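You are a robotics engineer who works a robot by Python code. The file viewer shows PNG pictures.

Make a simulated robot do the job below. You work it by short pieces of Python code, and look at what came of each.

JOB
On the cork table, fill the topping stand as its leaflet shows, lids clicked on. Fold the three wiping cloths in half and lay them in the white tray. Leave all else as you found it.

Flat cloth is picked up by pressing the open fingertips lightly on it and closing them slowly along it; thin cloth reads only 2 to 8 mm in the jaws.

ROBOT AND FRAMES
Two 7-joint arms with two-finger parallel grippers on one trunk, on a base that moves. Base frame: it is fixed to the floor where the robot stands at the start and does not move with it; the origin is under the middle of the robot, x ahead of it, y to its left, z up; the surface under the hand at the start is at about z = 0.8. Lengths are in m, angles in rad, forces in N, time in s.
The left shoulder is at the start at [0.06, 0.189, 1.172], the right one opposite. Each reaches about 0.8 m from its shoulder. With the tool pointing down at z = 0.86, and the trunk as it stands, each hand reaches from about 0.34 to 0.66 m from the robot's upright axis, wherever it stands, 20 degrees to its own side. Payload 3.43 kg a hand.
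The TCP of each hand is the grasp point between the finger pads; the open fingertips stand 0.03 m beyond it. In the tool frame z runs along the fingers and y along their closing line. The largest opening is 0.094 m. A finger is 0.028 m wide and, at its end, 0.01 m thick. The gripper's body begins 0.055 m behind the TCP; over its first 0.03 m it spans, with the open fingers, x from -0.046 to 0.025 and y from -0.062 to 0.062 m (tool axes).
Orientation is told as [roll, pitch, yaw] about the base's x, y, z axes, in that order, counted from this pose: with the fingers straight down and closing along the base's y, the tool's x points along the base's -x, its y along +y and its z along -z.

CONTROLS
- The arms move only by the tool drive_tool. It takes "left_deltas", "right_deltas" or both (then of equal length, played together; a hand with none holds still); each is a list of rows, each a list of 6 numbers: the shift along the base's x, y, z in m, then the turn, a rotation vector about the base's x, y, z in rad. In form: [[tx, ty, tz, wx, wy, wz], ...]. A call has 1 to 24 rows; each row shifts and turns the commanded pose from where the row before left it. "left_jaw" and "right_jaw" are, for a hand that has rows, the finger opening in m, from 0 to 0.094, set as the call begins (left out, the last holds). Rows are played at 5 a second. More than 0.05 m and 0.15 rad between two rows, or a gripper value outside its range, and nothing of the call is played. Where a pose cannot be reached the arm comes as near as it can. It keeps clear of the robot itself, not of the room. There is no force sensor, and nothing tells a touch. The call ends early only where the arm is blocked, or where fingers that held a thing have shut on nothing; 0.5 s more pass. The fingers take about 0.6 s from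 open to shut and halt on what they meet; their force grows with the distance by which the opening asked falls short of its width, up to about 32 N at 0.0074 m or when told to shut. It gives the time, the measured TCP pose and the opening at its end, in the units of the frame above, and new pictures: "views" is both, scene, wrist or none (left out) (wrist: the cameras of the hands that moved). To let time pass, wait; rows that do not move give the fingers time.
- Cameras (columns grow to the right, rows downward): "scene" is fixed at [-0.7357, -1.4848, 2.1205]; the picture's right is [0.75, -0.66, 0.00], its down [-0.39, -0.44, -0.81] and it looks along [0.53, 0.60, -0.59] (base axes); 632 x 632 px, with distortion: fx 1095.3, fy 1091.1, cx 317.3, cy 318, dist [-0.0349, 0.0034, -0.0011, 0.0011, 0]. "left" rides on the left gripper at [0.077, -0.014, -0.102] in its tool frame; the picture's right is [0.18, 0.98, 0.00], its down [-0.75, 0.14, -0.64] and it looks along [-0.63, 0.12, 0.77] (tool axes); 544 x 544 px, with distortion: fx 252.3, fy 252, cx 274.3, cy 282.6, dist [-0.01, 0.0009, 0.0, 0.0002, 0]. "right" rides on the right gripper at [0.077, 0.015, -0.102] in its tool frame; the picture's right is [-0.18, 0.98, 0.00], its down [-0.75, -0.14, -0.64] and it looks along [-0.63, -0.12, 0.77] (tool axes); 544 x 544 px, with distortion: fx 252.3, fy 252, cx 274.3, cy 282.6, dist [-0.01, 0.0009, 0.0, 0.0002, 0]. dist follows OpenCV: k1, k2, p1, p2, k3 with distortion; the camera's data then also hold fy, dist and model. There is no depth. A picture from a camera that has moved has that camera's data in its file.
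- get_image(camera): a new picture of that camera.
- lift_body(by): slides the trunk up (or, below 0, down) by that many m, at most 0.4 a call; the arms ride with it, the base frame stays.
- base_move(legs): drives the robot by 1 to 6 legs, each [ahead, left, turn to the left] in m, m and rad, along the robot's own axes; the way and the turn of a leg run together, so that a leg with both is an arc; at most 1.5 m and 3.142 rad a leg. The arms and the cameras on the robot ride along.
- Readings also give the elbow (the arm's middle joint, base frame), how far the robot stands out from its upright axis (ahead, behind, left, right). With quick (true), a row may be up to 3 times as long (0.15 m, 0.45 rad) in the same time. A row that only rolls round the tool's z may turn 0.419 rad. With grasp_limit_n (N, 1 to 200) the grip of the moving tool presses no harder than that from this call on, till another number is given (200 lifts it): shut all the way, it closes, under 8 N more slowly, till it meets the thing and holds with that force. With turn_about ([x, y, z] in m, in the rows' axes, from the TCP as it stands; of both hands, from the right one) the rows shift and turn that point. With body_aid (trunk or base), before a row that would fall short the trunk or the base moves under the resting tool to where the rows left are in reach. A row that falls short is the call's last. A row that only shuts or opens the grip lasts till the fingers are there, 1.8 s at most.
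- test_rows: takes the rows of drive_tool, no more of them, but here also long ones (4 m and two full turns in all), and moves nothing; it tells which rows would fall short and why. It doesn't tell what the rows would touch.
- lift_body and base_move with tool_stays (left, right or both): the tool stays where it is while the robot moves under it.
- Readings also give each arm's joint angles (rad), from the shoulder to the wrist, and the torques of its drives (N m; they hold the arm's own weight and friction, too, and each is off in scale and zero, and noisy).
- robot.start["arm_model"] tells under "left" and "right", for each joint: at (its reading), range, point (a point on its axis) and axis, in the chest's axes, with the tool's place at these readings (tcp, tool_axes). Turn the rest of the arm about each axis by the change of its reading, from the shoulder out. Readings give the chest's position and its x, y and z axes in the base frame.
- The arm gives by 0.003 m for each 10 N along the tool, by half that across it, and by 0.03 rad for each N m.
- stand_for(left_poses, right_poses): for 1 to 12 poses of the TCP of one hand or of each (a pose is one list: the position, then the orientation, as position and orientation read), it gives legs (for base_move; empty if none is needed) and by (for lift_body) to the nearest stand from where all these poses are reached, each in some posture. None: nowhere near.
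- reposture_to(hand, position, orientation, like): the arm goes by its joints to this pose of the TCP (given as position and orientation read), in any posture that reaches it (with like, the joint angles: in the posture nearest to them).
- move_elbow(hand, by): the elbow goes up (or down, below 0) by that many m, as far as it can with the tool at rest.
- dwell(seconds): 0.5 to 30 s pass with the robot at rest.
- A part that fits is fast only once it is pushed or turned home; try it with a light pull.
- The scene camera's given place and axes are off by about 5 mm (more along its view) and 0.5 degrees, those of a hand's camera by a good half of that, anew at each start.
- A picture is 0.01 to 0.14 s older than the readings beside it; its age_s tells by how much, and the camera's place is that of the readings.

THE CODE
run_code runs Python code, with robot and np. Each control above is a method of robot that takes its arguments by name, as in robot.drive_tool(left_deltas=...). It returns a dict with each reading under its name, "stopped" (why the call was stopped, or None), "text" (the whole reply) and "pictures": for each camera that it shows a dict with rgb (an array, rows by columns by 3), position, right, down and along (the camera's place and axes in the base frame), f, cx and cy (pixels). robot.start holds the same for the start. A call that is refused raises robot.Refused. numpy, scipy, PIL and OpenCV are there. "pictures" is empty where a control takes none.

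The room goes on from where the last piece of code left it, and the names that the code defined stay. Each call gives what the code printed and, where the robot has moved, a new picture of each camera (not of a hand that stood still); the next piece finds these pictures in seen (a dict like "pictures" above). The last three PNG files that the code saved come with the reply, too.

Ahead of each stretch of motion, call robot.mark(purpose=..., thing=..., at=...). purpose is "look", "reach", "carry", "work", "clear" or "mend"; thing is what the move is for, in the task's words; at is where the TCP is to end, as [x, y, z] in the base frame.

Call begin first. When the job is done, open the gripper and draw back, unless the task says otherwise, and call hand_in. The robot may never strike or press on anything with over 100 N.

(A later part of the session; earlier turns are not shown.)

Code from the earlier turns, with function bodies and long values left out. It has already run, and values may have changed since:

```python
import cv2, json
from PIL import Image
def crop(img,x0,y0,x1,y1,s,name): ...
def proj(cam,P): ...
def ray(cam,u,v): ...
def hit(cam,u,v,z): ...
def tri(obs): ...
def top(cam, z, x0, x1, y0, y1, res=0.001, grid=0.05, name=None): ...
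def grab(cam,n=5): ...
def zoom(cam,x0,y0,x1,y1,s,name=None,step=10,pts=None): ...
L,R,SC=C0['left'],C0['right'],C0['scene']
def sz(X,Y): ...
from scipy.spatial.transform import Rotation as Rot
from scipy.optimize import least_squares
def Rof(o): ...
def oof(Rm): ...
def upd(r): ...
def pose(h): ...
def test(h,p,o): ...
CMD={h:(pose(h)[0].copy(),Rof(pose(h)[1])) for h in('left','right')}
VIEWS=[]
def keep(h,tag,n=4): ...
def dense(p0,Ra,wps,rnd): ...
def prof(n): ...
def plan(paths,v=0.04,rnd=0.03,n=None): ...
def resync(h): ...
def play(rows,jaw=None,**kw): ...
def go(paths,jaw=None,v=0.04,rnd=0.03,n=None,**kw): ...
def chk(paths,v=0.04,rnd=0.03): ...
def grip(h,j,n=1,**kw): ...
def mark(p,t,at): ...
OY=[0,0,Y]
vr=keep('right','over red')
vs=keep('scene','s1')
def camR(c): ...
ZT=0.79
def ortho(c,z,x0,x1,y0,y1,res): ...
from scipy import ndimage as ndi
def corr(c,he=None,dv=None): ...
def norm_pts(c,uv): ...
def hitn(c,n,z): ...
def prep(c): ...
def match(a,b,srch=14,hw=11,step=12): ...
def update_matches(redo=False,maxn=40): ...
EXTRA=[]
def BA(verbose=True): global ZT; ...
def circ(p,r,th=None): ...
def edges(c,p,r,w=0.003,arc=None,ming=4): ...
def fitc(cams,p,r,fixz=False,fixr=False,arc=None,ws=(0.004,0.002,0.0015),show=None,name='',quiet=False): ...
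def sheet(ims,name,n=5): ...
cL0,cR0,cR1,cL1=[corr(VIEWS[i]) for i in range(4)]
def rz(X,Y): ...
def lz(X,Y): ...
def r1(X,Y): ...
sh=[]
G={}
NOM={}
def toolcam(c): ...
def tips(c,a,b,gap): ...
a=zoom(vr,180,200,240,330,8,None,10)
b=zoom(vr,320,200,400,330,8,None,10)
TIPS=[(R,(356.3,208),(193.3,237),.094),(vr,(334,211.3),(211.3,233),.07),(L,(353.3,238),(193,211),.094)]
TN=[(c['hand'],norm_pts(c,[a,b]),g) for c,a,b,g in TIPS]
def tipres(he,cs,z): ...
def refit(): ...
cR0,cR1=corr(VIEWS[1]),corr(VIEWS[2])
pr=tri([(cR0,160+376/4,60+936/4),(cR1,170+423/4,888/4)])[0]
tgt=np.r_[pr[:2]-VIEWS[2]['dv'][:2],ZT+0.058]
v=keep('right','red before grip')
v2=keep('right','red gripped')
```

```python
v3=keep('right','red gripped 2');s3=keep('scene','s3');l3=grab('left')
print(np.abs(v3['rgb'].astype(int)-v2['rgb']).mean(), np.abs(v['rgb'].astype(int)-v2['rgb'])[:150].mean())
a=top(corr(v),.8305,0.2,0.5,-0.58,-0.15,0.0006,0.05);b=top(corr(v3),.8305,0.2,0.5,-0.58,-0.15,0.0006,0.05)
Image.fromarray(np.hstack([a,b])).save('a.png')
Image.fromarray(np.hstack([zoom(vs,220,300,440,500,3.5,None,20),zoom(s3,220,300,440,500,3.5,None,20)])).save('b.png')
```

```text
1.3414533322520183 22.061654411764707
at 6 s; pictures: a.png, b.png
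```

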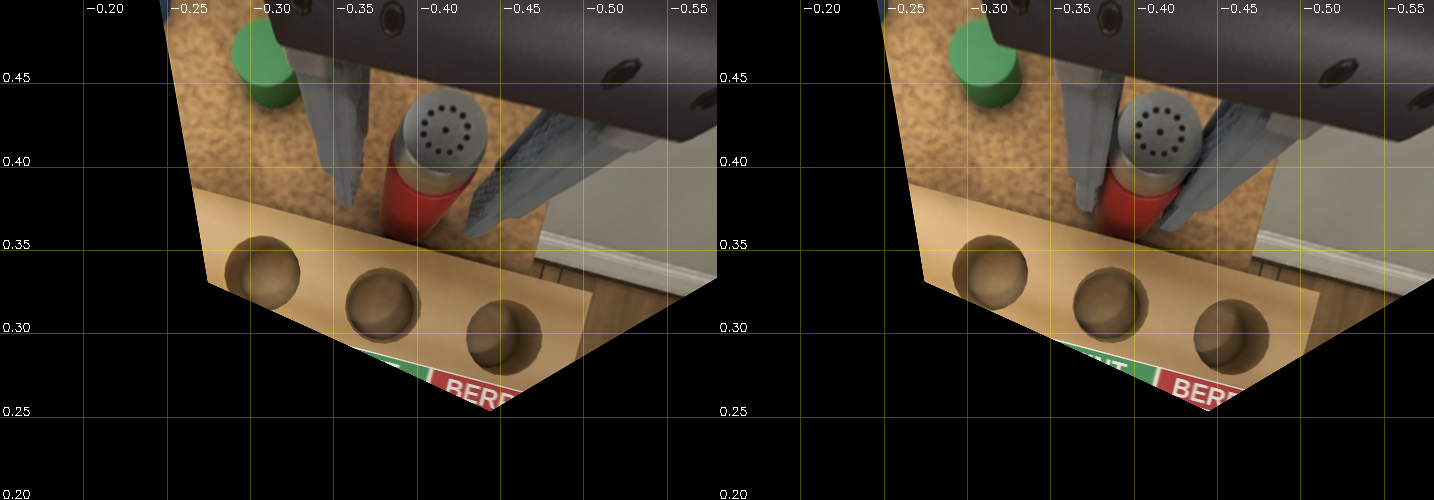

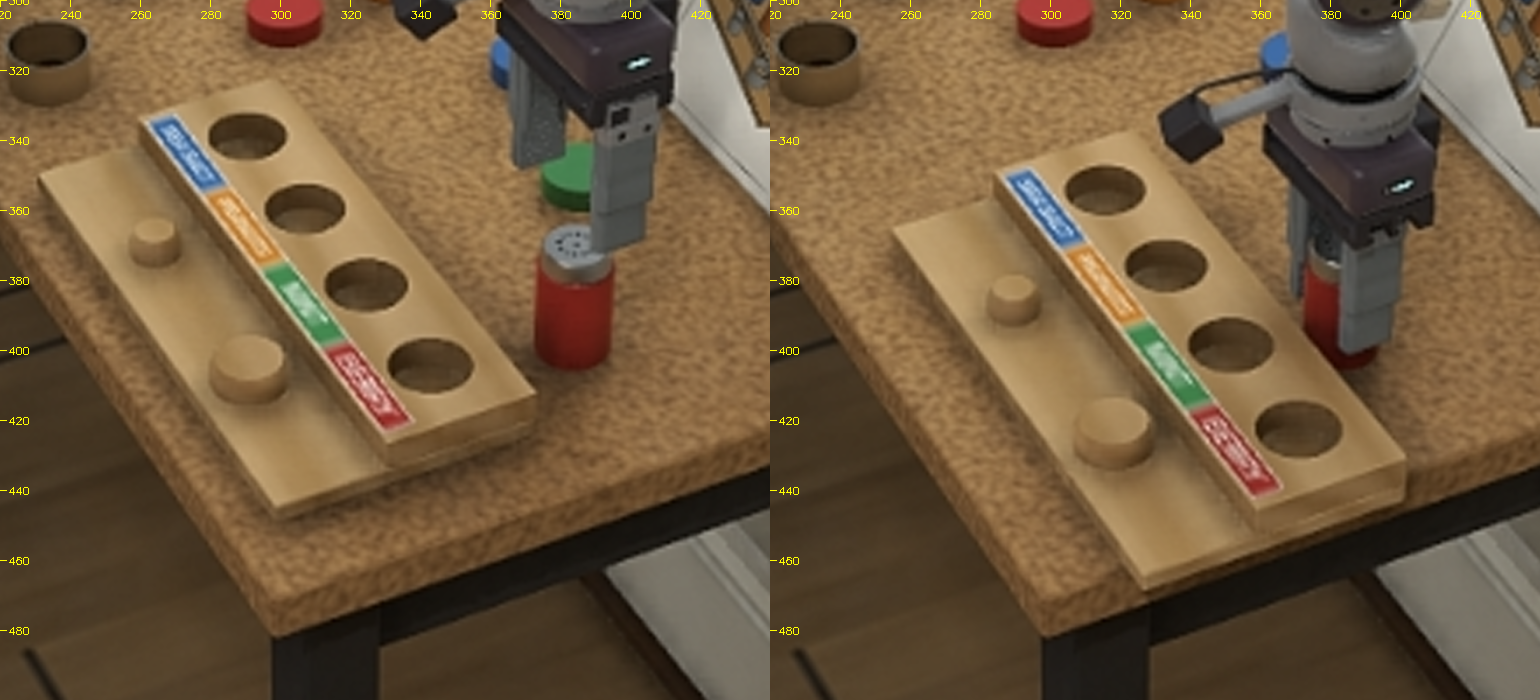

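```python
for c in VIEWS:
    if c['tag'] in('red before grip','red gripped'): c['skip']=True
ZH=0.8305;RH=0.0223;HS=0.072
def raw(c): return corr(c,dv=np.zeros(6))
c=raw(v3);sh=[]
H={}
for k,p in {'r':[.298,-.459],'g':[.317,-.386],'o':[.336,-.314]}.items():
    H[k]=fitc([c],p+[ZH],RH,fixz=True,name=k,show=sh)[0]
H['b']=H['o']+(H['o']-H['r'])/2
def dots(c,p,show=None,name=''):
    # centre of a shaker top from its ring of holes; returns centre on plane z=p[2], and ring radius
    p=np.array(p,float)
    for it in range(2):
        res=0.0002;im,ok,P=ortho(c,p[2],p[0]-.018,p[0]+.018,p[1]-.018,p[1]+.018,res)
        g=im.astype(np.float32).mean(2);d=cv2.GaussianBlur(g,(0,0),9)-cv2.GaussianBlur(g,(0,0),3.5)
        mx=(d==ndi.maximum_filter(d,13))&(d>2.5);q=P[mx][:,:2]
        best=None
        for a in q:
            rr=np.linalg.norm(q-a,axis=1);m=abs(rr-0.0096)<0.0011
            if best is None or m.sum()>best[0]: best=(m.sum(),a,q[m])
        s=least_squares(lambda x:(np.linalg.norm(best[2]-x[:2],axis=1)-x[2])*1000,np.r_[best[1],.0096],loss='cauchy',f_scale=.2,x_scale=.001)
        p[:2]=s.x[:2]
    print('dots',name,p.round(4),'n',best[0],'r %.5f'%s.x[2])
    return p,s.x[2]
def toolpose(c):  # tool pose implied by the told camera pose
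    t,Rn=NOM[c['hand']];Rt=camR(c)@Rn.T;return c['position']-Rt@t,Rt
dots(corr(VIEWS[2]),pr)
pt,rd=dots(c,[.385,-.398,.871])
tp,Rt=toolpose(v3);print(tp,oof(Rt));inh=Rt.T@(pt-tp);print('top in tool',inh.round(4))
sheet(sh,'a.png')
off=pt-tp
zhov=tp[2]+(ZH-ZT)+0.008
tgt=np.r_[H['r'][:2]-off[:2],zhov];p0=CMD['right'][0]
mark('carry','red shaker',np.r_[tgt[:2],tp[2]+0.012])
go({'right':[(np.r_[p0[:2],zhov+0.02],OY),(np.r_[tgt[:2],zhov+0.02],OY),(tgt,OY)]},v=0.035,rnd=0.02)
v=keep('right','red hover')
```

```text
r [ 0.2981 -0.4585  0.8305] dia 0.0454 inl 72/72 med 0.08
g [ 0.3173 -0.386   0.8305] dia 0.0454 inl 71/72 med 0.07
o [ 0.3366 -0.3136  0.8305] dia 0.0453 inl 59/59 med 0.08
dots  [ 0.3847 -0.3988  0.871 ] n 12 r 0.00899
dots  [ 0.3865 -0.4002  0.871 ] n 12 r 0.00916
[ 0.38358646 -0.39891252  0.85731516] [-0.00081524  0.00384688 -0.24229482]
top in tool [-0.003  -0.0006 -0.0137]
right t=7.5 [ 0.2956 -0.4567  0.8973] [-0.004  0.007 -0.241] gap 0.0415 err mm [0.3 0.5 0.4] tq [0.6, -13.18, -7.0, -2.6, -0.01, -0.02, -0.02]
at 8 s; pictures: scene, right, a.png
```

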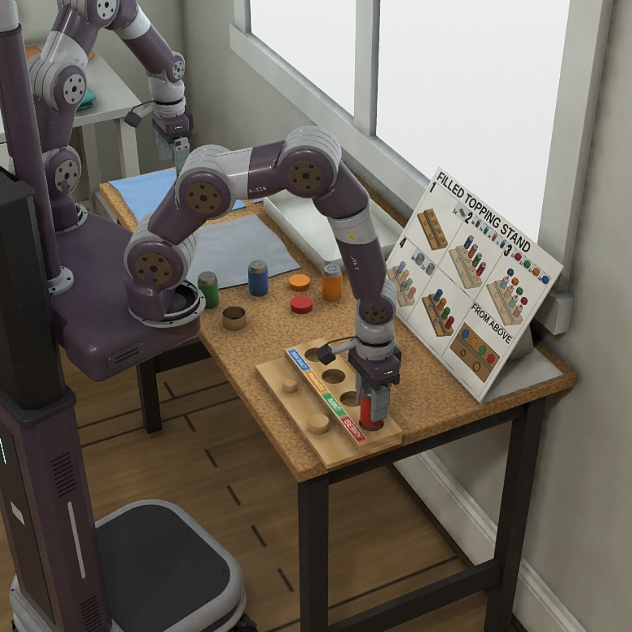

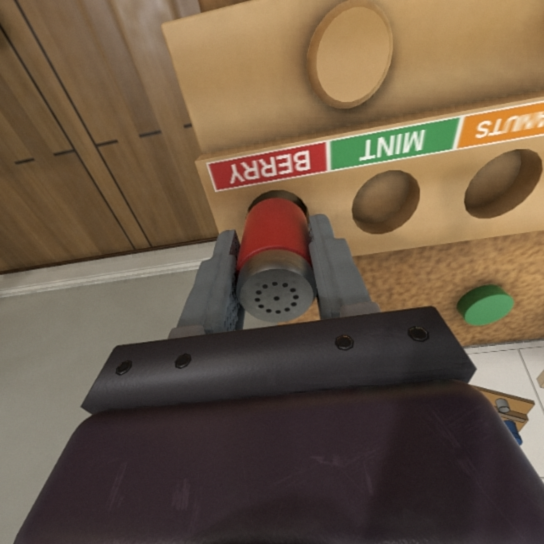

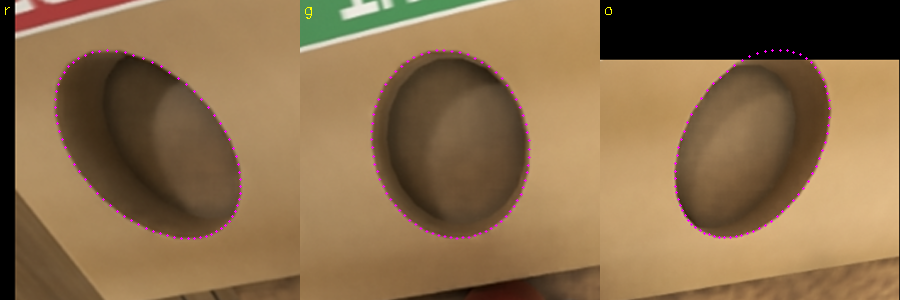

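```python
VIEWS[-1]['skip']=True
PITCH=0.0742;RH=0.02235;RD=0.0090
ORDER='rgob'
STD=np.r_[H['r'][:2],ZH,np.arctan2(*(H['o']-H['r'])[[1,0]])]
def holepos(s,k): i=ORDER.index(k);return np.array([s[0]+i*PITCH*np.cos(s[3]),s[1]+i*PITCH*np.sin(s[3]),s[2]])
def fitstand(c,s,arcs,show=None,ws=(0.004,0.002,0.0012)):
    s=np.array(s,float);s0=s.copy()
    for w in ws:
        E={k:edges(c,holepos(s,k),RH,w,a) for k,a in arcs.items()};N={k:norm_pts(c,e) for k,e in E.items() if len(e)}
        f=lambda x:np.r_[np.concatenate([(np.linalg.norm(hitn(c,n,x[2])[:,:2]-holepos(x,k)[:2],axis=1)-RH)*1000 for k,n in N.items()]),(x[2]-s0[2])*100,(x[3]-s0[3])*10]
        s=least_squares(f,s,loss='cauchy',f_scale=.25,x_scale=.001).x
    r=f(s)[:-2];print('stand',s.round(4),'inl %d/%d med %.2f'%((abs(r)<.5).sum(),len(r),np.median(abs(r))))
    return s
def shtop(c,p,name=''):
    p,r=dots(c,p,name=name);q=c['position']+(p-c['position'])*RD/r;print('  scaled top',q.round(4));return q
s_a=fitstand(raw(v3),STD,{'r':None,'g':None,'o':None});ta=shtop(raw(v3),pt)
c=raw(v);s=fitstand(c,STD,{'r':(-60,60),'g':None,'o':None})
tp,Rt=toolpose(v);t=shtop(c,tp+Rt@inh)
bot=t+Rt@np.array([0,0,HS]);print('bottom',bot.round(4),'hole-bottom mm',((holepos(s,'r')-bot)*1000).round(1),oof(Rt))
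sh=[];b=fitc([c],bot,0.0205,fixz=True,fixr=True,arc=(-60,60),ws=(.002,.0012),name='bottom',show=sh)
zoom(c,220,170,340,330,7,'a.png',10,np.vstack([proj(c,circ(holepos(s,'r'),RH)),proj(c,circ(bot,.0205))]));
```

```text
stand [ 0.2982 -0.4575  0.8319  1.3114] inl 203/204 med 0.12
dots  [ 0.3865 -0.4002  0.871 ] n 12 r 0.00916
  scaled top [ 0.3852 -0.3996  0.8725]
stand [ 0.2968 -0.4572  0.8315  1.3119] inl 168/168 med 0.11
dots  [ 0.2975 -0.4587  0.9107] n 12 r 0.00915
  scaled top [ 0.2963 -0.4582  0.9121]
bottom [ 0.2958 -0.4582  0.8401] hole-bottom mm [ 1.   1.  -8.6] [-0.00174823  0.00639529 -0.24187901]
bottom [ 0.2963 -0.4583  0.8401] dia 0.0410 inl 30/31 med 0.12
at 8 s; pictures: a.png
```

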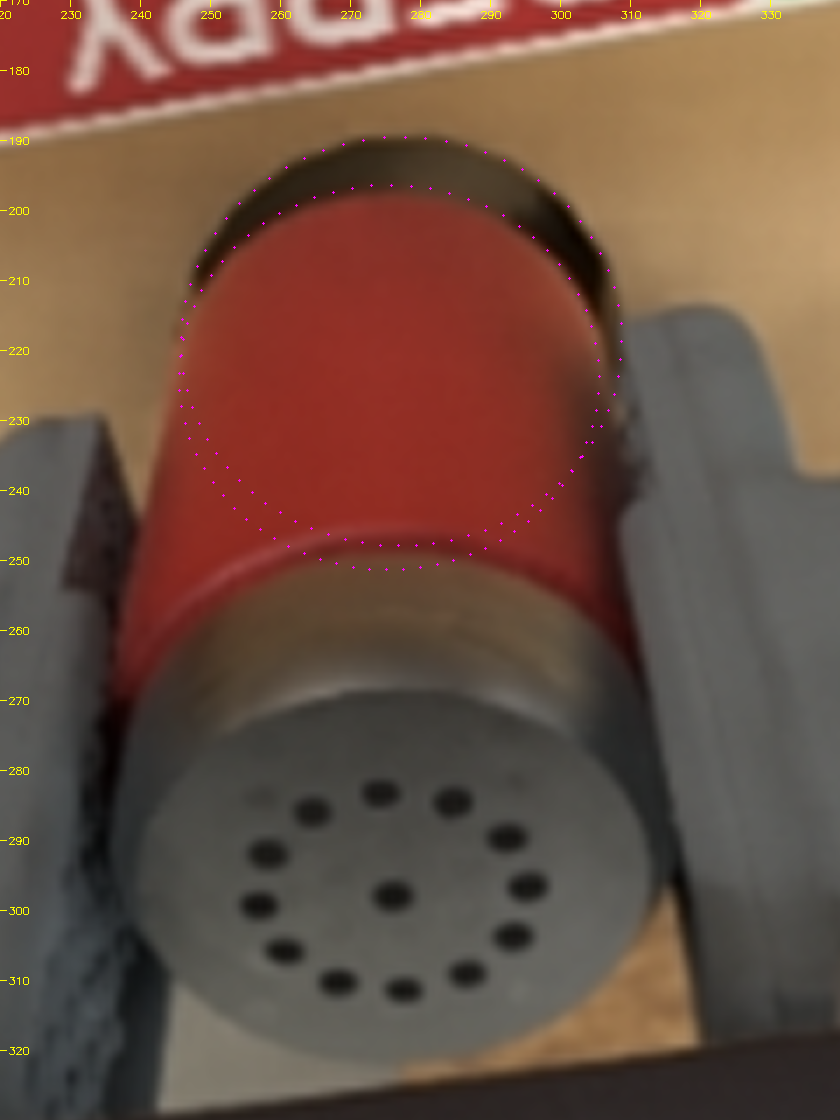

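```python
c3=raw(v3);hp_=holepos(s_a,'r')
for d in (0.018,0.019,0.020,0.021):
    e=edges(c3,hp_-[0,0,d],RH,0.002,(130,230));q=hitn(c3,norm_pts(c3,e),hp_[2]-d);print(d,np.median(np.linalg.norm(q[:,:2]-hp_[:2],axis=1)-RH)*1000)
DEP=0.0195
p0=CMD['right'][0];dx=np.array([0.0007,0.001,0])
go({'right':[(p0+dx+[0,0,-0.004],OY),(p0+dx+[0,0,-0.0086-DEP+0.0003],OY)]},v=0.012,rnd=0.003)
v=keep('right','red seated');v['skip']=True
c=raw(v);s=fitstand(c,s,{'r':(-50,50),'g':None,'o':None});tp,Rt=toolpose(v);t=shtop(c,tp+Rt@inh);print('top-rim',((t-holepos(s,'r'))*1000).round(1),'in tool',(Rt.T@(t-tp)).round(4))
```

```text
0.018 0.4000011573410782
0.019 0.9999996394234045
0.02 -0.5999993402022383
0.021 -0.6000005176821331
right t=8.7 [ 0.2961 -0.4555  0.8715] [-0.005  0.005 -0.242] gap 0.0415 err mm [0.1 0.7 2.4] tq [0.09, -11.42, -6.12, -2.1, -0.01, -0.01, -0.05]
stand [ 0.297  -0.4573  0.8314  1.3111] inl 139/139 med 0.12
dots  [ 0.298  -0.4572  0.8848] n 12 r 0.00913
  scaled top [ 0.2969 -0.4567  0.8861]
top-rim [-0.1  0.6 54.7] in tool [-0.0019 -0.0003 -0.015 ]
at 9 s; pictures: scene, right
```

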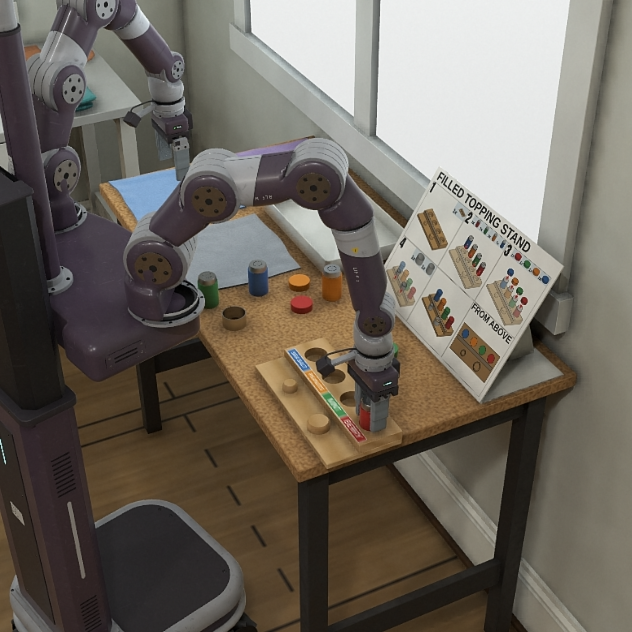

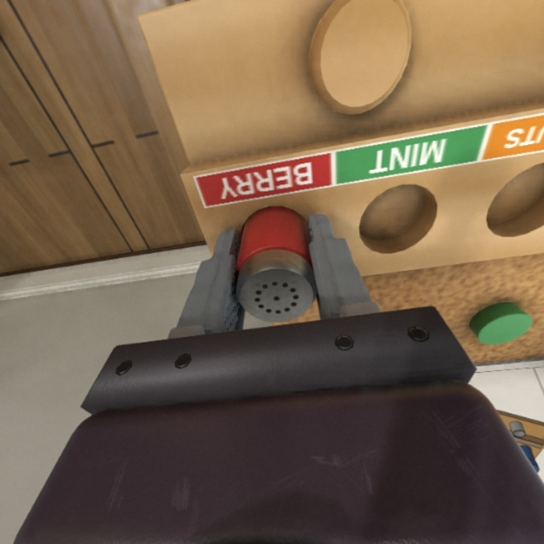

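```python
STD=s.copy();TOPR=0.0547
cL0,cL1=corr(VIEWS[0]),corr(VIEWS[3])
SH={}
SH['g']=tri([(cL0,1370/4,40+761/4),(cL1,41,99)])[0];SH['b']=tri([(cL0,1169/4,40+1016/4),(cL1,70,210)])[0];SH['o']=hit(cL1,36,283,.871)
for k in SH: print(k,SH[k].round(4));SH[k]=dots(cL1,np.r_[SH[k][:2],.871],name=k)[0]
p0=CMD['right'][0].copy()
tg=np.r_[SH['g'][:2]-[.001,0],0.925]
pa={'right':[(np.r_[p0[:2],0.955],OY),([.37,-.2,.96],OY),(np.r_[tg[:2],.955],OY),(tg,OY)]}
print(chk(pa))
```

```text
g [0.3272 0.0717 0.8686]
dots g [0.3267 0.0701 0.871 ] n 12 r 0.00897
b [0.4315 0.0369 0.8701]
dots b [0.433  0.0362 0.871 ] n 12 r 0.00894
o [ 0.5337 -0.076   0.871 ]
dots o [ 0.5381 -0.0809  0.871 ] n 8 r 0.00900
every row is in reach
at 9 s; pictures: scene
```

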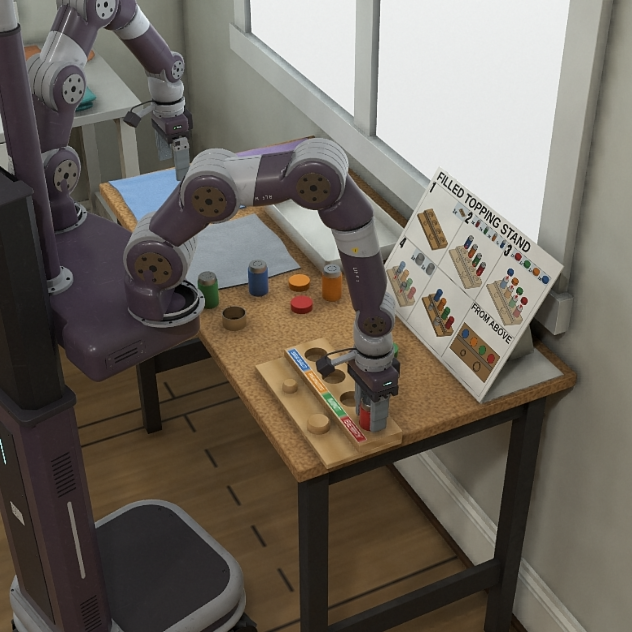

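```python
mark('clear','red shaker',np.r_[p0[:2],0.955])
grip('right',0.062)
mark('reach','green shaker',tg)
go(pa,v=0.045,rnd=0.03)
v=keep('right','over green')
t=shtop(raw(v),SH['g'])
```

```text
right t=9.3 [ 0.2951 -0.4556  0.8701] [ 0.003  0.002 -0.243] gap 0.0625 err mm [-0.9  0.6  1. ] tq [0.52, -13.48, -6.68, -1.96, -0.07, -0.06, -0.03]
right t=13.5 [0.325  0.0705 0.9254] [ 0.    -0.004 -0.246] gap 0.0625 err mm [-0.7  0.4  0.4] tq [0.45, -12.98, -7.2, -2.76, -0.05, -0.07, 0.01]
dots  [0.332  0.0723 0.871 ] n 12 r 0.00907
  scaled top [0.3314 0.0725 0.8722]
at 14 s; pictures: scene, right
```

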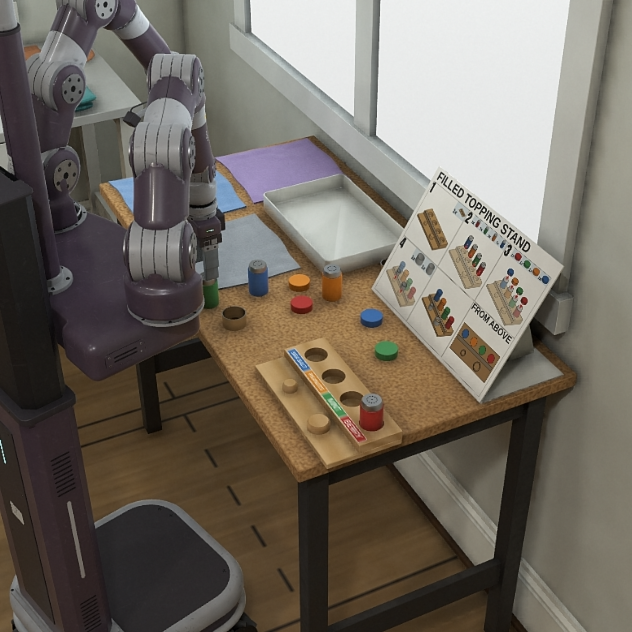

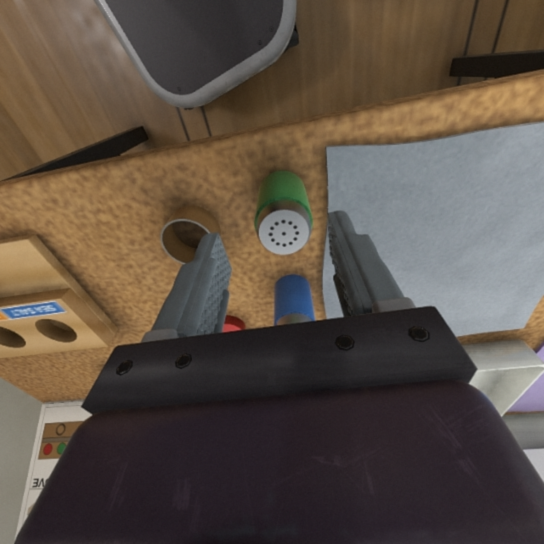

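```python
s_cloth=keep('scene','cloths and tray free',8)
def pick_shaker(v,t,name):
    tp,Rt=toolpose(v);e=CMD['right'][0]-tp
    tgt=np.r_[t[:2]+e[:2],0.857];p0=CMD['right'][0]
    mark('reach',name,tgt)
    go({'right':[(np.r_[tgt[:2],p0[2]-0.015],OY),(tgt,OY)]},v=0.03,rnd=0.01)
    grip('right',0.0,grasp_limit_n=20)
    v=keep('right',name+' gripped');tp,Rt=toolpose(v);t=shtop(raw(v),tp+Rt@np.array([0,0,-.015]))
    inh=Rt.T@(t-tp);print('in tool',inh.round(4));return inh
def carry_shaker(k,inh,name,via=(),zc=0.965):
    off=Rof(OY)@inh;hp=holepos(STD,k);p0=CMD['right'][0]
    tgt=hp+[0,0,HS+0.008]-off
    mark('carry',name,hp+[0,0,TOPR]-off)
    pa={'right':[(np.r_[p0[:2],zc],OY)]+[(np.r_[q,zc],OY) for q in via]+[(np.r_[tgt[:2],zc],OY),(tgt,OY)]}
    r=chk(pa,0.045,0.03);assert 'every row' in r,r
    go(pa,v=0.045,rnd=0.03)
    return hover(k,inh)
def hover(k,inh,arcs=None):
    global STD
    v=keep('right','hover '+k);v['skip']=True;c=raw(v)
    i=ORDER.index(k);arcs={k:(-60,60)};arcs.update({j:None for j in ORDER[i+1:i+3]})
    s=fitstand(c,STD,arcs);tp,Rt=toolpose(v);t=shtop(c,tp+Rt@inh);bot=t+Rt@np.array([0,0,HS])
    b=fitc([c],bot,0.0205,fixz=True,fixr=True,arc=(-60,60),ws=(.002,.0012),name='bottom')[0]
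    d=holepos(s,k)-(bot+b)/2;print('hole-bottom mm',(d*1000).round(1),'axis vs edge',((b-bot)*1000).round(1))
    zoom(c,220,170,340,330,5,'a.png',10,np.vstack([proj(c,circ(holepos(s,k),RH)),proj(c,circ(bot,.0205))]))
    return s,d
inh=pick_shaker(v,t,'green shaker')
s,d=carry_shaker('g',inh,'green shaker',via=[(.355,-.2)],zc=0.925)
```

```text
right t=14.8 [0.3326 0.0737 0.8578] [-0.004 -0.002 -0.246] gap 0.0625 err mm [-0.4  0.9  0.8] tq [-0.16, -13.22, -7.3, -2.5, -0.1, -0.04, 0.03]
right t=15.9 [0.3325 0.0733 0.8581] [-0.004  0.    -0.244] gap 0.0413 err mm [-0.5  0.5  1.1] tq [0.09, -14.26, -7.24, -2.21, -0.07, 0.03, 0.03]
dots  [0.3314 0.0724 0.8726] n 12 r 0.00899
  scaled top [0.3315 0.0724 0.8725]
in tool [-0.0004 -0.0003 -0.0149]
right t=19.2 [ 0.3157 -0.3853  0.8974] [ 0.    -0.004 -0.243] gap 0.041 err mm [-0.1 -0.1  0.8] tq [0.62, -12.18, -6.35, -1.92, -0.08, -0.08, 0.0]
stand [ 0.2978 -0.457   0.8314  1.3113] inl 168/168 med 0.07
dots  [ 0.315  -0.3859  0.912 ] n 12 r 0.00899
  scaled top [ 0.3151 -0.3859  0.9119]
bottom [ 0.3153 -0.3858  0.8399] dia 0.0410 inl 31/31 med 0.13
hole-bottom mm [ 1.5  0.6 -8.5] axis vs edge [-0.1  0.1  0. ]
at 19 s; pictures: scene, right, a.png
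```

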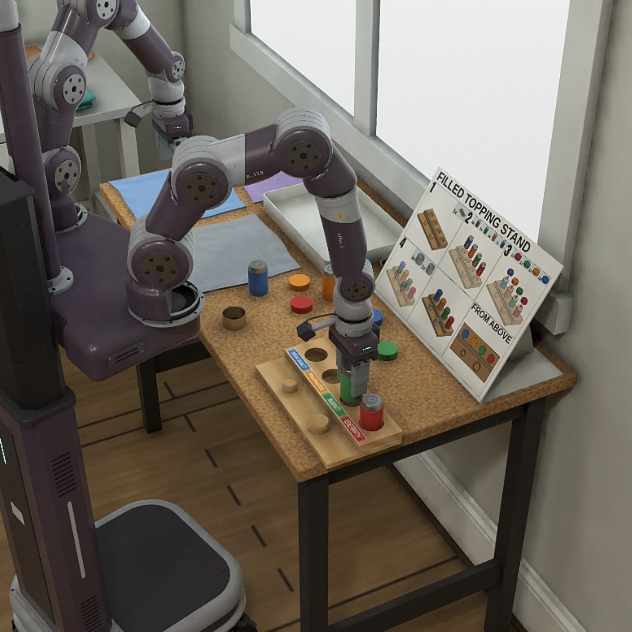

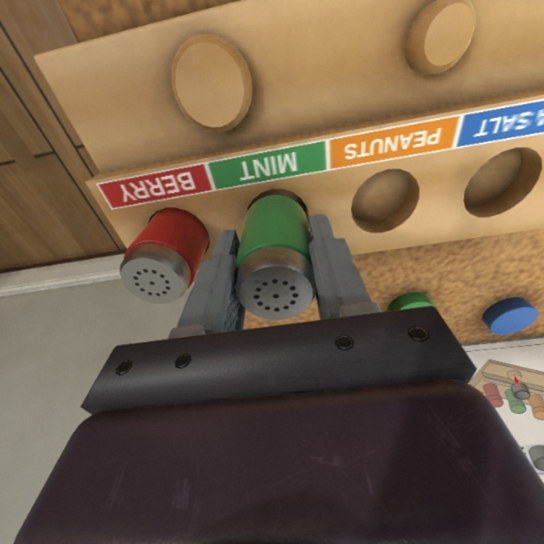

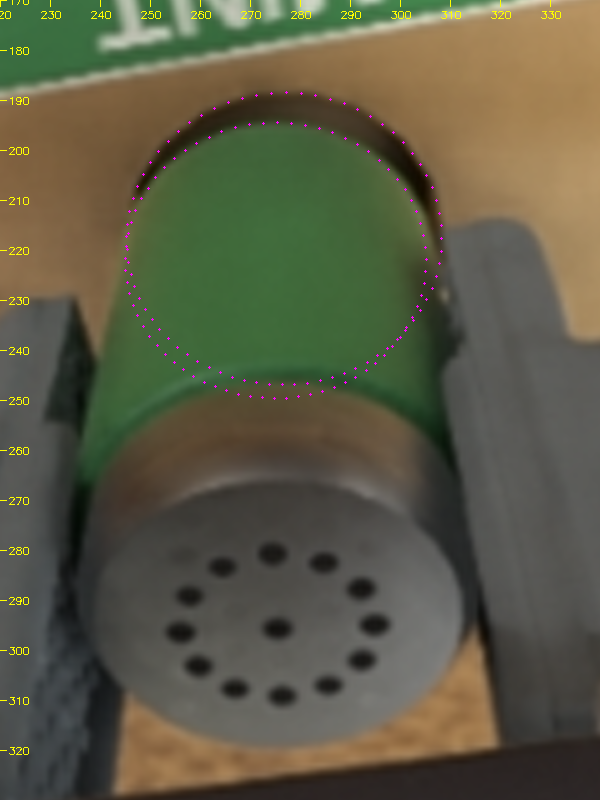

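```python
def seat(k,s,d,inh,name):
    global STD
    p0=CMD['right'][0];dx=np.r_[d[:2],0]
    go({'right':[(p0+dx+[0,0,-0.004],OY),(p0+dx+[0,0,d[2]-0.0178],OY)]},v=0.012,rnd=0.003)
    v=keep('right',name+' seated');v['skip']=True;c=raw(v)
    tp,Rt=toolpose(v);t=shtop(c,tp+Rt@inh);e=t-holepos(s,k);print('top-rim',(e*1000).round(1))
    assert abs(e[2]-TOPR)<0.002
    STD=s.copy()
def leave_to(name,nxt,tg,zc=0.945,via=(),jaw=0.06,o=None):
    o=OY if o is None else o
    p0=CMD['right'][0].copy()
    mark('clear',name,np.r_[p0[:2],zc]);grip('right',jaw)
    pa={'right':[(np.r_[p0[:2],zc],None)]+[(np.r_[q,zc],o) for q in via]+[(np.r_[tg[:2],zc],o),(tg,o)]}
    r=chk(pa,0.045,0.03);assert 'every row' in r,r
    mark('reach',nxt,tg);go(pa,v=0.045,rnd=0.025)
    return keep('right','over '+nxt)
seat('g',s,d,inh,'green')
v=leave_to('green shaker','orange shaker',np.r_[SH['o'][:2]+[.001,.001],0.925])
t=shtop(raw(v),SH['o'])
```

```text
right t=20.3 [ 0.3177 -0.3851  0.8718] [-0.002 -0.004 -0.243] gap 0.041 err mm [ 0.4 -0.5  1.5] tq [0.02, -10.78, -6.29, -1.97, -0.08, 0.03, 0.01]
dots  [ 0.3168 -0.3861  0.8862] n 12 r 0.00899
  scaled top [ 0.3168 -0.3861  0.8861]
top-rim [-0.  -0.8 54.7]
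right t=21.6 [ 0.3172 -0.3849  0.8711] [-0.002 -0.004 -0.243] gap 0.06 err mm [-0.1 -0.3  0.8] tq [-0.23, -12.12, -6.31, -1.63, -0.17, -0.01, 0.04]
right t=24.4 [ 0.5386 -0.0786  0.9254] [ 0.     0.003 -0.244] gap 0.06 err mm [-0.5  1.3  0.4] tq [0.69, -15.72, -8.97, -4.72, -0.01, -0.03, -0.03]
dots  [ 0.5432 -0.0822  0.871 ] n 12 r 0.00914
  scaled top [ 0.542  -0.0817  0.8734]
at 24 s; pictures: scene, right
```

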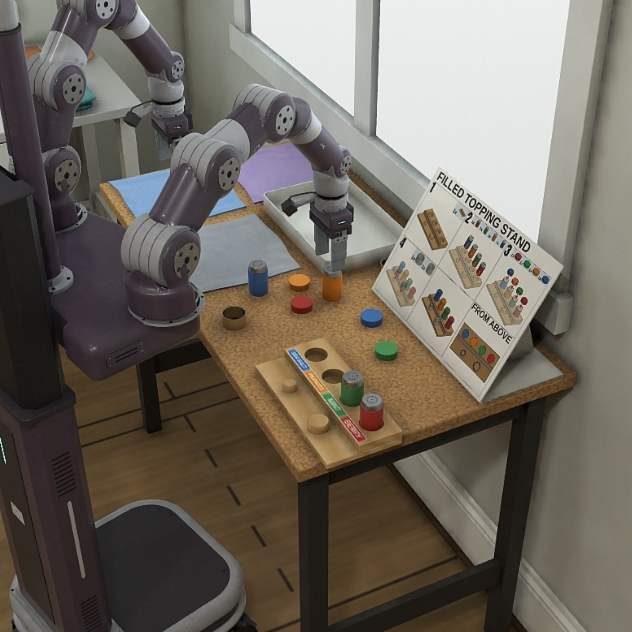

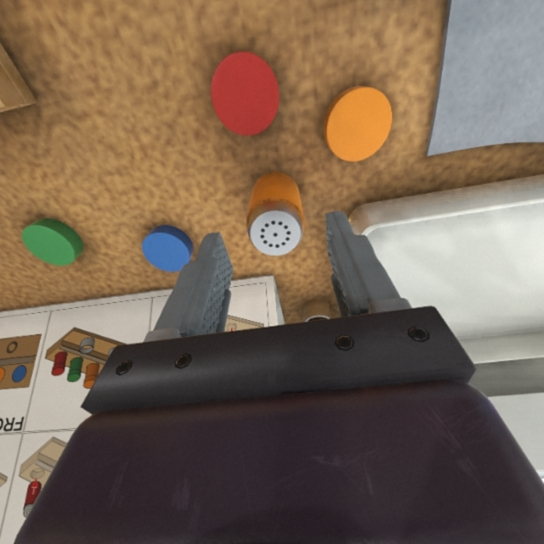

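```python
v_or=v
inh=pick_shaker(v,t,'orange shaker')
s,d=carry_shaker('o',inh,'orange shaker',zc=0.925)
```

```text
right t=25.7 [ 0.5442 -0.0813  0.8576] [ 0.002  0.002 -0.244] gap 0.06 err mm [0.6 1.1 0.6] tq [0.13, -17.42, -8.43, -3.98, -0.1, -0.08, 0.01]
right t=27.1 [ 0.5444 -0.0813  0.8578] [-0.002  0.005 -0.244] gap 0.0415 err mm [0.8 1.1 0.8] tq [0.1, -17.19, -8.74, -4.18, -0.14, -0.12, 0.01]
dots  [ 0.5439 -0.0823  0.8725] n 12 r 0.00909
  scaled top [ 0.5432 -0.082   0.8733]
in tool [ 0.0001 -0.0004 -0.0158]
right t=29.5 [ 0.3366 -0.3128  0.8965] [-0.005  0.002 -0.244] gap 0.0415 err mm [0.5 0.5 0.9] tq [0.63, -11.51, -5.99, -1.82, -0.14, -0.08, 0.02]
stand [ 0.2984 -0.4566  0.8314  1.3101] inl 103/103 med 0.07
dots  [ 0.3351 -0.3133  0.912 ] n 12 r 0.00903
  scaled top [ 0.3349 -0.3132  0.9123]
bottom [ 0.3352 -0.3135  0.8403] dia 0.0410 inl 30/31 med 0.11
hole-bottom mm [ 1.6  0.3 -8.8] axis vs edge [ 0.4 -0.1  0. ]
at 29 s; pictures: scene, right, a.png
```

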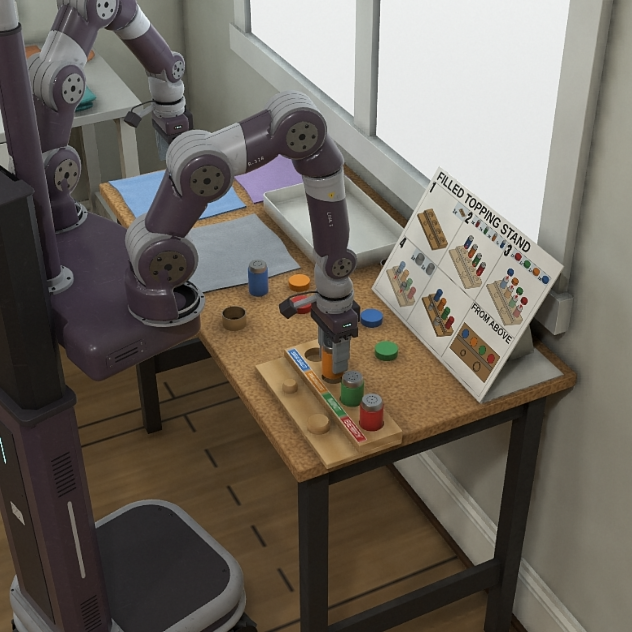

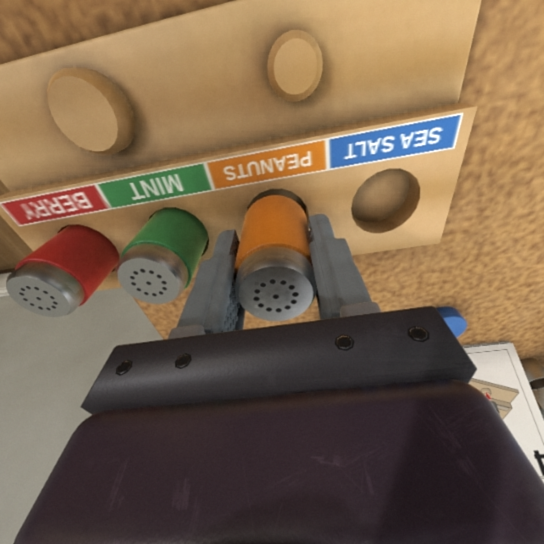

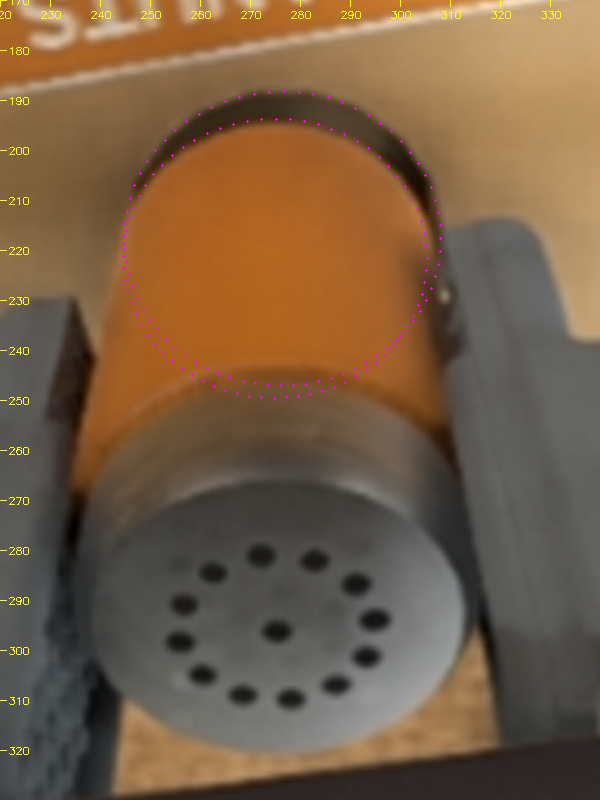

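```python
v_pegs=VIEWS[-1]
seat('o',s,d,inh,'orange')
v=leave_to('orange shaker','blue shaker',np.r_[SH['b'][:2]+[.005,.001],0.925])
t=shtop(raw(v),SH['b']+[.004,0,0])
```

```text
right t=30.5 [ 0.3378 -0.3124  0.8704] [-0.005  0.002 -0.244] gap 0.0415 err mm [0.1 0.6 1.4] tq [0.03, -12.17, -5.86, -1.15, 0.11, 0.01, -0.13]
dots  [ 0.3365 -0.313   0.8857] n 12 r 0.00903
  scaled top [ 0.3363 -0.3129  0.8859]
top-rim [-0.3  0.3 54.5]
right t=31.1 [ 0.3381 -0.3125  0.8696] [-0.005  0.004 -0.244] gap 0.0605 err mm [0.4 0.5 0.6] tq [0.03, -11.79, -6.04, -1.27, -0.17, -0.01, 0.06]
right t=34.6 [0.438  0.0374 0.926 ] [-0.003  0.    -0.246] gap 0.0605 err mm [0.  0.2 1. ] tq [0.42, -15.11, -8.08, -3.5, -0.02, -0.04, -0.06]
dots  [0.4387 0.0367 0.871 ] n 12 r 0.00909
  scaled top [0.4379 0.0371 0.8725]
at 35 s; pictures: scene, right
```

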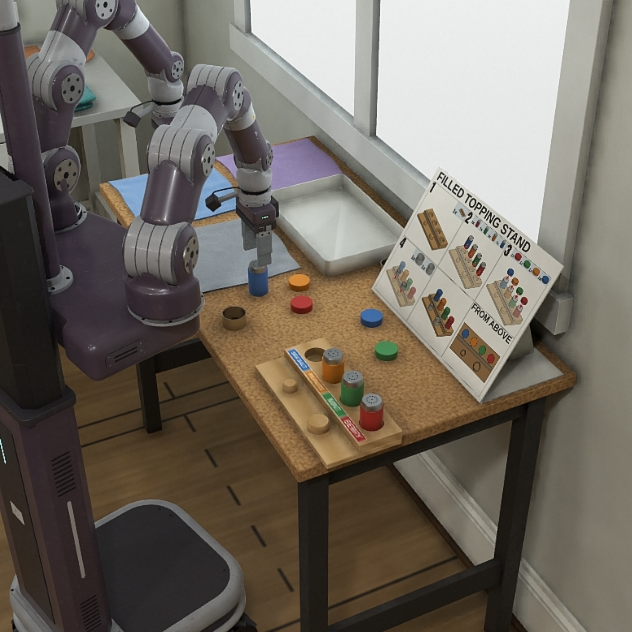

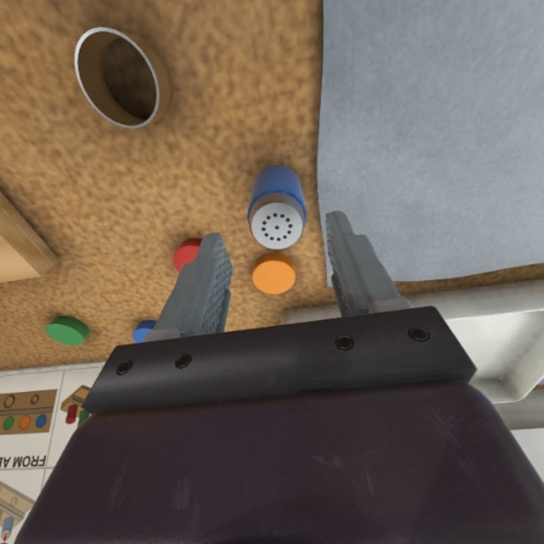

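```python
v_bl=v
def fitstand(c,s,arcs,show=None,ws=(0.004,0.002,0.0012)):
    s=np.array(s,float);s0=s.copy();k_=1 if len(arcs)>1 else 1000
    for w in ws:
        E={k:edges(c,holepos(s,k),RH,w,a) for k,a in arcs.items()};N={k:norm_pts(c,e) for k,e in E.items() if len(e)}
        f=lambda x:np.r_[np.concatenate([(np.linalg.norm(hitn(c,n,x[2])[:,:2]-holepos(x,k)[:2],axis=1)-RH)*1000 for k,n in N.items()]),(x[2]-s0[2])*100*k_,(x[3]-s0[3])*10*k_]
        s=least_squares(f,s,loss='cauchy',f_scale=.25,x_scale=.001).x
    r=f(s)[:-2];print('stand',s.round(4),'inl %d/%d med %.2f'%((abs(r)<.5).sum(),len(r),np.median(abs(r))))
    return s
inh=pick_shaker(v,t,'blue shaker')
s,d=carry_shaker('b',inh,'blue shaker',zc=0.925)
t_o=shtop(raw(VIEWS[-1]),holepos(s,'o')+[0,0,TOPR]);print((t_o-holepos(s,'o'))*1000)
```

```text
right t=35.8 [0.4398 0.0375 0.8577] [-0.003  0.002 -0.246] gap 0.0605 err mm [1.  0.1 0.7] tq [0.05, -15.75, -7.66, -3.04, -0.08, -0.1, 0.03]
right t=37.0 [0.4394 0.0377 0.858 ] [-0.002  0.    -0.246] gap 0.0413 err mm [0.6 0.3 1. ] tq [0.0, -15.92, -7.94, -3.11, -0.12, -0.08, 0.03]
dots  [0.4394 0.0366 0.8727] n 12 r 0.00902
  scaled top [0.4392 0.0367 0.8728]
in tool [-0.0011 -0.0004 -0.0151]
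right t=39.5 [ 0.3551 -0.2409  0.8973] [-0.005 -0.002 -0.246] gap 0.0413 err mm [ 0.4 -0.   1. ] tq [0.37, -11.33, -6.15, -1.63, -0.03, -0.09, -0.03]
stand [ 0.2994 -0.456   0.8314  1.3101] inl 28/31 med 0.10
dots  [ 0.3548 -0.2419  0.9121] n 12 r 0.00901
  scaled top [ 0.3547 -0.2419  0.9122]
bottom [ 0.3546 -0.242   0.8402] dia 0.0410 inl 31/31 med 0.11
hole-bottom mm [ 2.1  1.2 -8.7] axis vs edge [-0.2  0.3  0. ]
dots  [ 0.3368 -0.312   0.8861] n 12 r 0.00894
  scaled top [ 0.3371 -0.3126  0.8854]
[-5.15215518e-01  3.42693225e-02  5.39994540e+01]
at 39 s; pictures: scene, right, a.png
```

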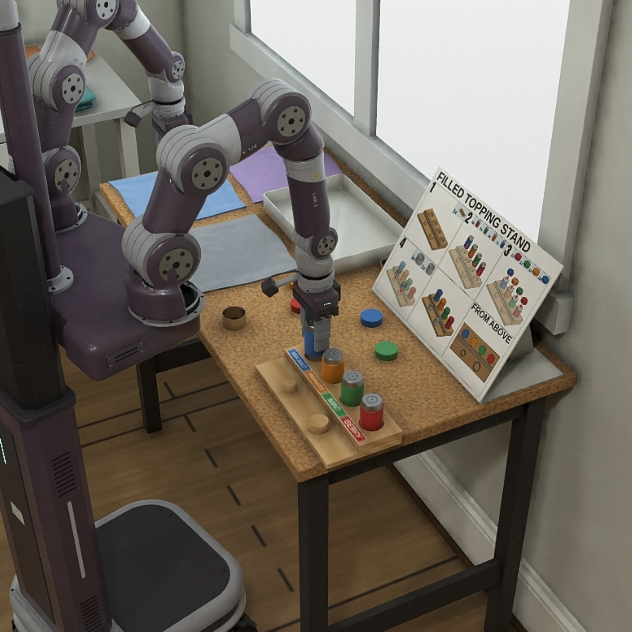

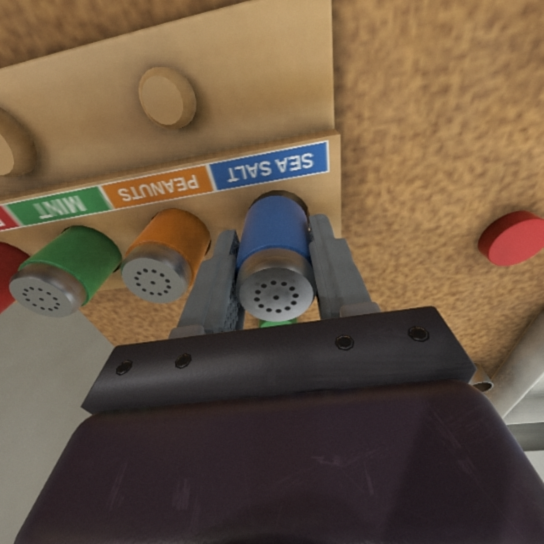

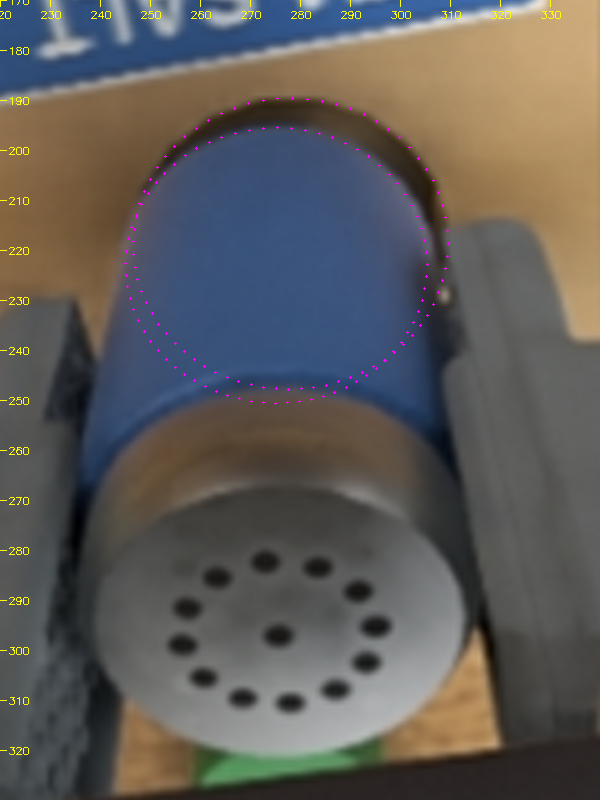

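```python
v_pegs2=VIEWS[-1]
ZL=0.8158;RL=0.0226
sh=[];LID={}
c=raw(v_or)
for k,uv in {'r':(245,95),'o':(359,125),'b':(166,250),'g':(50,243)}.items():
    LID[k]=fitc([c],hit(c,*uv,ZL),RL,fixz=True,name='lid '+k,show=sh)[0]
sheet(sh,'b.png')
seat('b',s,d*[.9,.9,1],inh,'blue')
v=leave_to('blue shaker','red lid',np.r_[LID['r'][:2],0.885],zc=0.94,jaw=0.064)
c=raw(v);sh=[];l=fitc([c],LID['r'],RL,fixz=True,name='lid',show=sh);l2=fitc([c,raw(v_or)],LID['r'],RL,name='lid 2 views')
```

```text
lid r [ 0.4677 -0.0697  0.8158] dia 0.0456 inl 72/72 med 0.08
lid o [ 0.5172 -0.0041  0.8158] dia 0.0459 inl 71/72 med 0.07
lid b [ 0.5442 -0.2009  0.8158] dia 0.0455 inl 63/72 med 0.08
lid g [ 0.49   -0.2995  0.8158] dia 0.0453 inl 68/72 med 0.14
right t=41.4 [ 0.3573 -0.2398  0.8709] [-0.005 -0.002 -0.246] gap 0.0413 err mm [0.7 0.  1.2] tq [0.34, -10.95, -6.4, -1.44, -0.04, -0.04, -0.01]
dots  [ 0.357  -0.2409  0.8857] n 12 r 0.00901
  scaled top [ 0.3569 -0.2409  0.8858]
top-rim [ 0.2  0.1 54.4]
right t=42.0 [ 0.3564 -0.2399  0.87  ] [-0.005 -0.002 -0.246] gap 0.0643 err mm [-0.2 -0.1  0.3] tq [0.24, -11.37, -6.12, -1.31, -0.13, 0.03, 0.04]
right t=44.2 [ 0.4683 -0.0692  0.8861] [-0.004  0.002 -0.246] gap 0.0643 err mm [0.6 0.5 1.1] tq [0.28, -14.98, -7.6, -2.91, -0.01, -0.07, -0.03]
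lid [ 0.4682 -0.0688  0.8158] dia 0.0454 inl 72/72 med 0.09
lid 2 views [ 0.4677 -0.0692  0.8165] dia 0.0453 inl 116/144 med 0.27
at 44 s; pictures: scene, right, b.png
```

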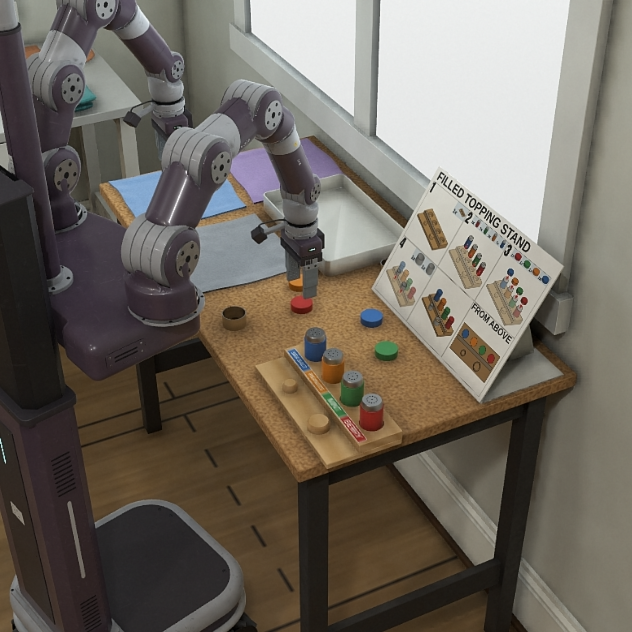

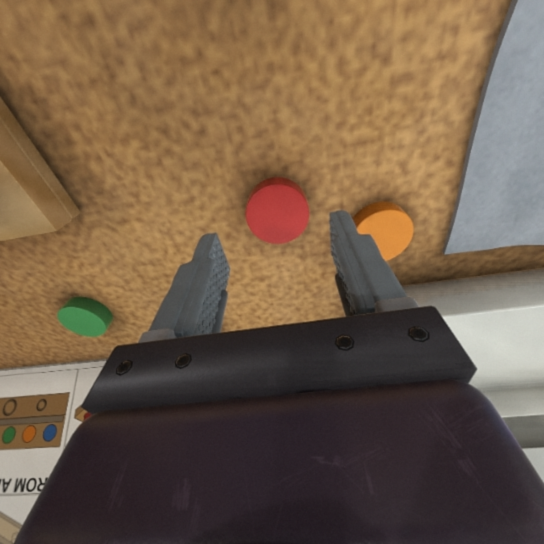

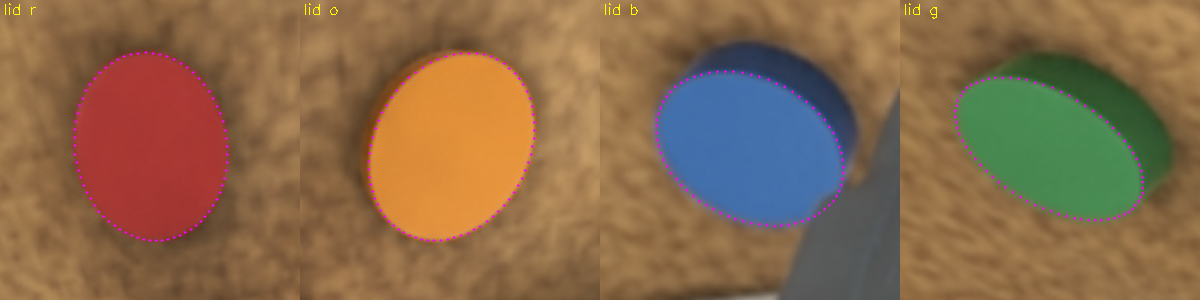

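```python
RL=0.02265;HL=0.015
def lidfit(c,p,name='lid',show=None,arc=None):
    p,r=fitc([c],p,RL,fixz=True,name=name,show=show,arc=arc,ws=(.003,.0015,.001));q=c['position']+(p-c['position'])*RL/r;print('  scaled',q.round(4));return q
def pick_lid(v,l,name):
    tp,Rt=toolpose(v);e=CMD['right'][0]-tp
    tgt=np.r_[l[:2]+e[:2]-[.0005,0],l[2]+0.0168];p0=CMD['right'][0]
    mark('reach',name,tgt)
    go({'right':[(np.r_[tgt[:2],p0[2]-0.015],OY),(tgt,OY)]},v=0.025,rnd=0.01)
    grip('right',0.0,grasp_limit_n=200)
    v=keep('right',name+' gripped');v['skip']=True;tp,Rt=toolpose(v);sh=[];t=lidfit(raw(v),l,show=sh,arc=[(-65,65),(115,245)]);sheet(sh,'b.png')
    inh=Rt.T@(t-tp);print('in tool',inh.round(4));return inh
TOP={k:holepos(STD,k)+[0,0,TOPR] for k in ORDER}
TOP['r']=np.array([0.2969,-0.4567,0.8861]);TOP['g']=np.array([0.3168,-0.3861,0.8861]);TOP['o']=np.array([0.3363,-0.3129,0.886]);TOP['b']=np.array([0.3569,-0.2409,0.886])
def carry_lid(k,inh,name,zc=0.945,via=(),hh=0.025):
    off=Rof(OY)@inh;p0=CMD['right'][0]
    tgt=TOP[k]+[0,0,HL+hh]-off
    mark('carry',name,TOP[k]+[0,0,.003]-off)
    pa={'right':[(np.r_[p0[:2],zc],OY)]+[(np.r_[q,zc],OY) for q in via]+[(np.r_[tgt[:2],max(zc,tgt[2])],OY)]}
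    if tgt[2]<zc: pa['right'].append((tgt,OY))
    r=chk(pa,0.045,0.03);assert 'every row' in r,r
    go(pa,v=0.045,rnd=0.04)
    v=keep('right','lid hover '+k);v['skip']=True;return v
l=lidfit(c,l[0])
inh=pick_lid(v,l,'red lid')
v=carry_lid('r',inh,'red lid',zc=0.95,via=[(.39,-.36)])
zoom(v,200,150,360,310,7,'a.png',10);
```

```text
lid [ 0.4682 -0.0688  0.8158] dia 0.0454 inl 72/72 med 0.10
  scaled [ 0.468  -0.0687  0.8161]
right t=45.5 [ 0.4681 -0.0681  0.8344] [-0.002  0.    -0.244] gap 0.0643 err mm [0.  0.9 1.5] tq [0.39, -14.86, -7.16, -2.96, -0.02, -0.17, 0.01]
right t=46.5 [ 0.4677 -0.0685  0.8342] [ 0.003 -0.002 -0.244] gap 0.0447 err mm [-0.4  0.5  1.3] tq [0.74, -13.33, -7.07, -2.67, -0.12, 0.04, 0.01]
lid [ 0.4676 -0.0693  0.8161] dia 0.0453 inl 62/66 med 0.09
  scaled [ 0.4676 -0.0693  0.8162]
in tool [-0.0009 -0.0002  0.0176]
right t=49.9 [ 0.2958 -0.4569  0.9448] [ 0.     0.    -0.243] gap 0.0447 err mm [-0.3 -0.6  1.1] tq [0.58, -12.43, -7.1, -2.89, -0.11, 0.0, 0.02]
at 50 s; pictures: scene, right, b.png, a.png
```

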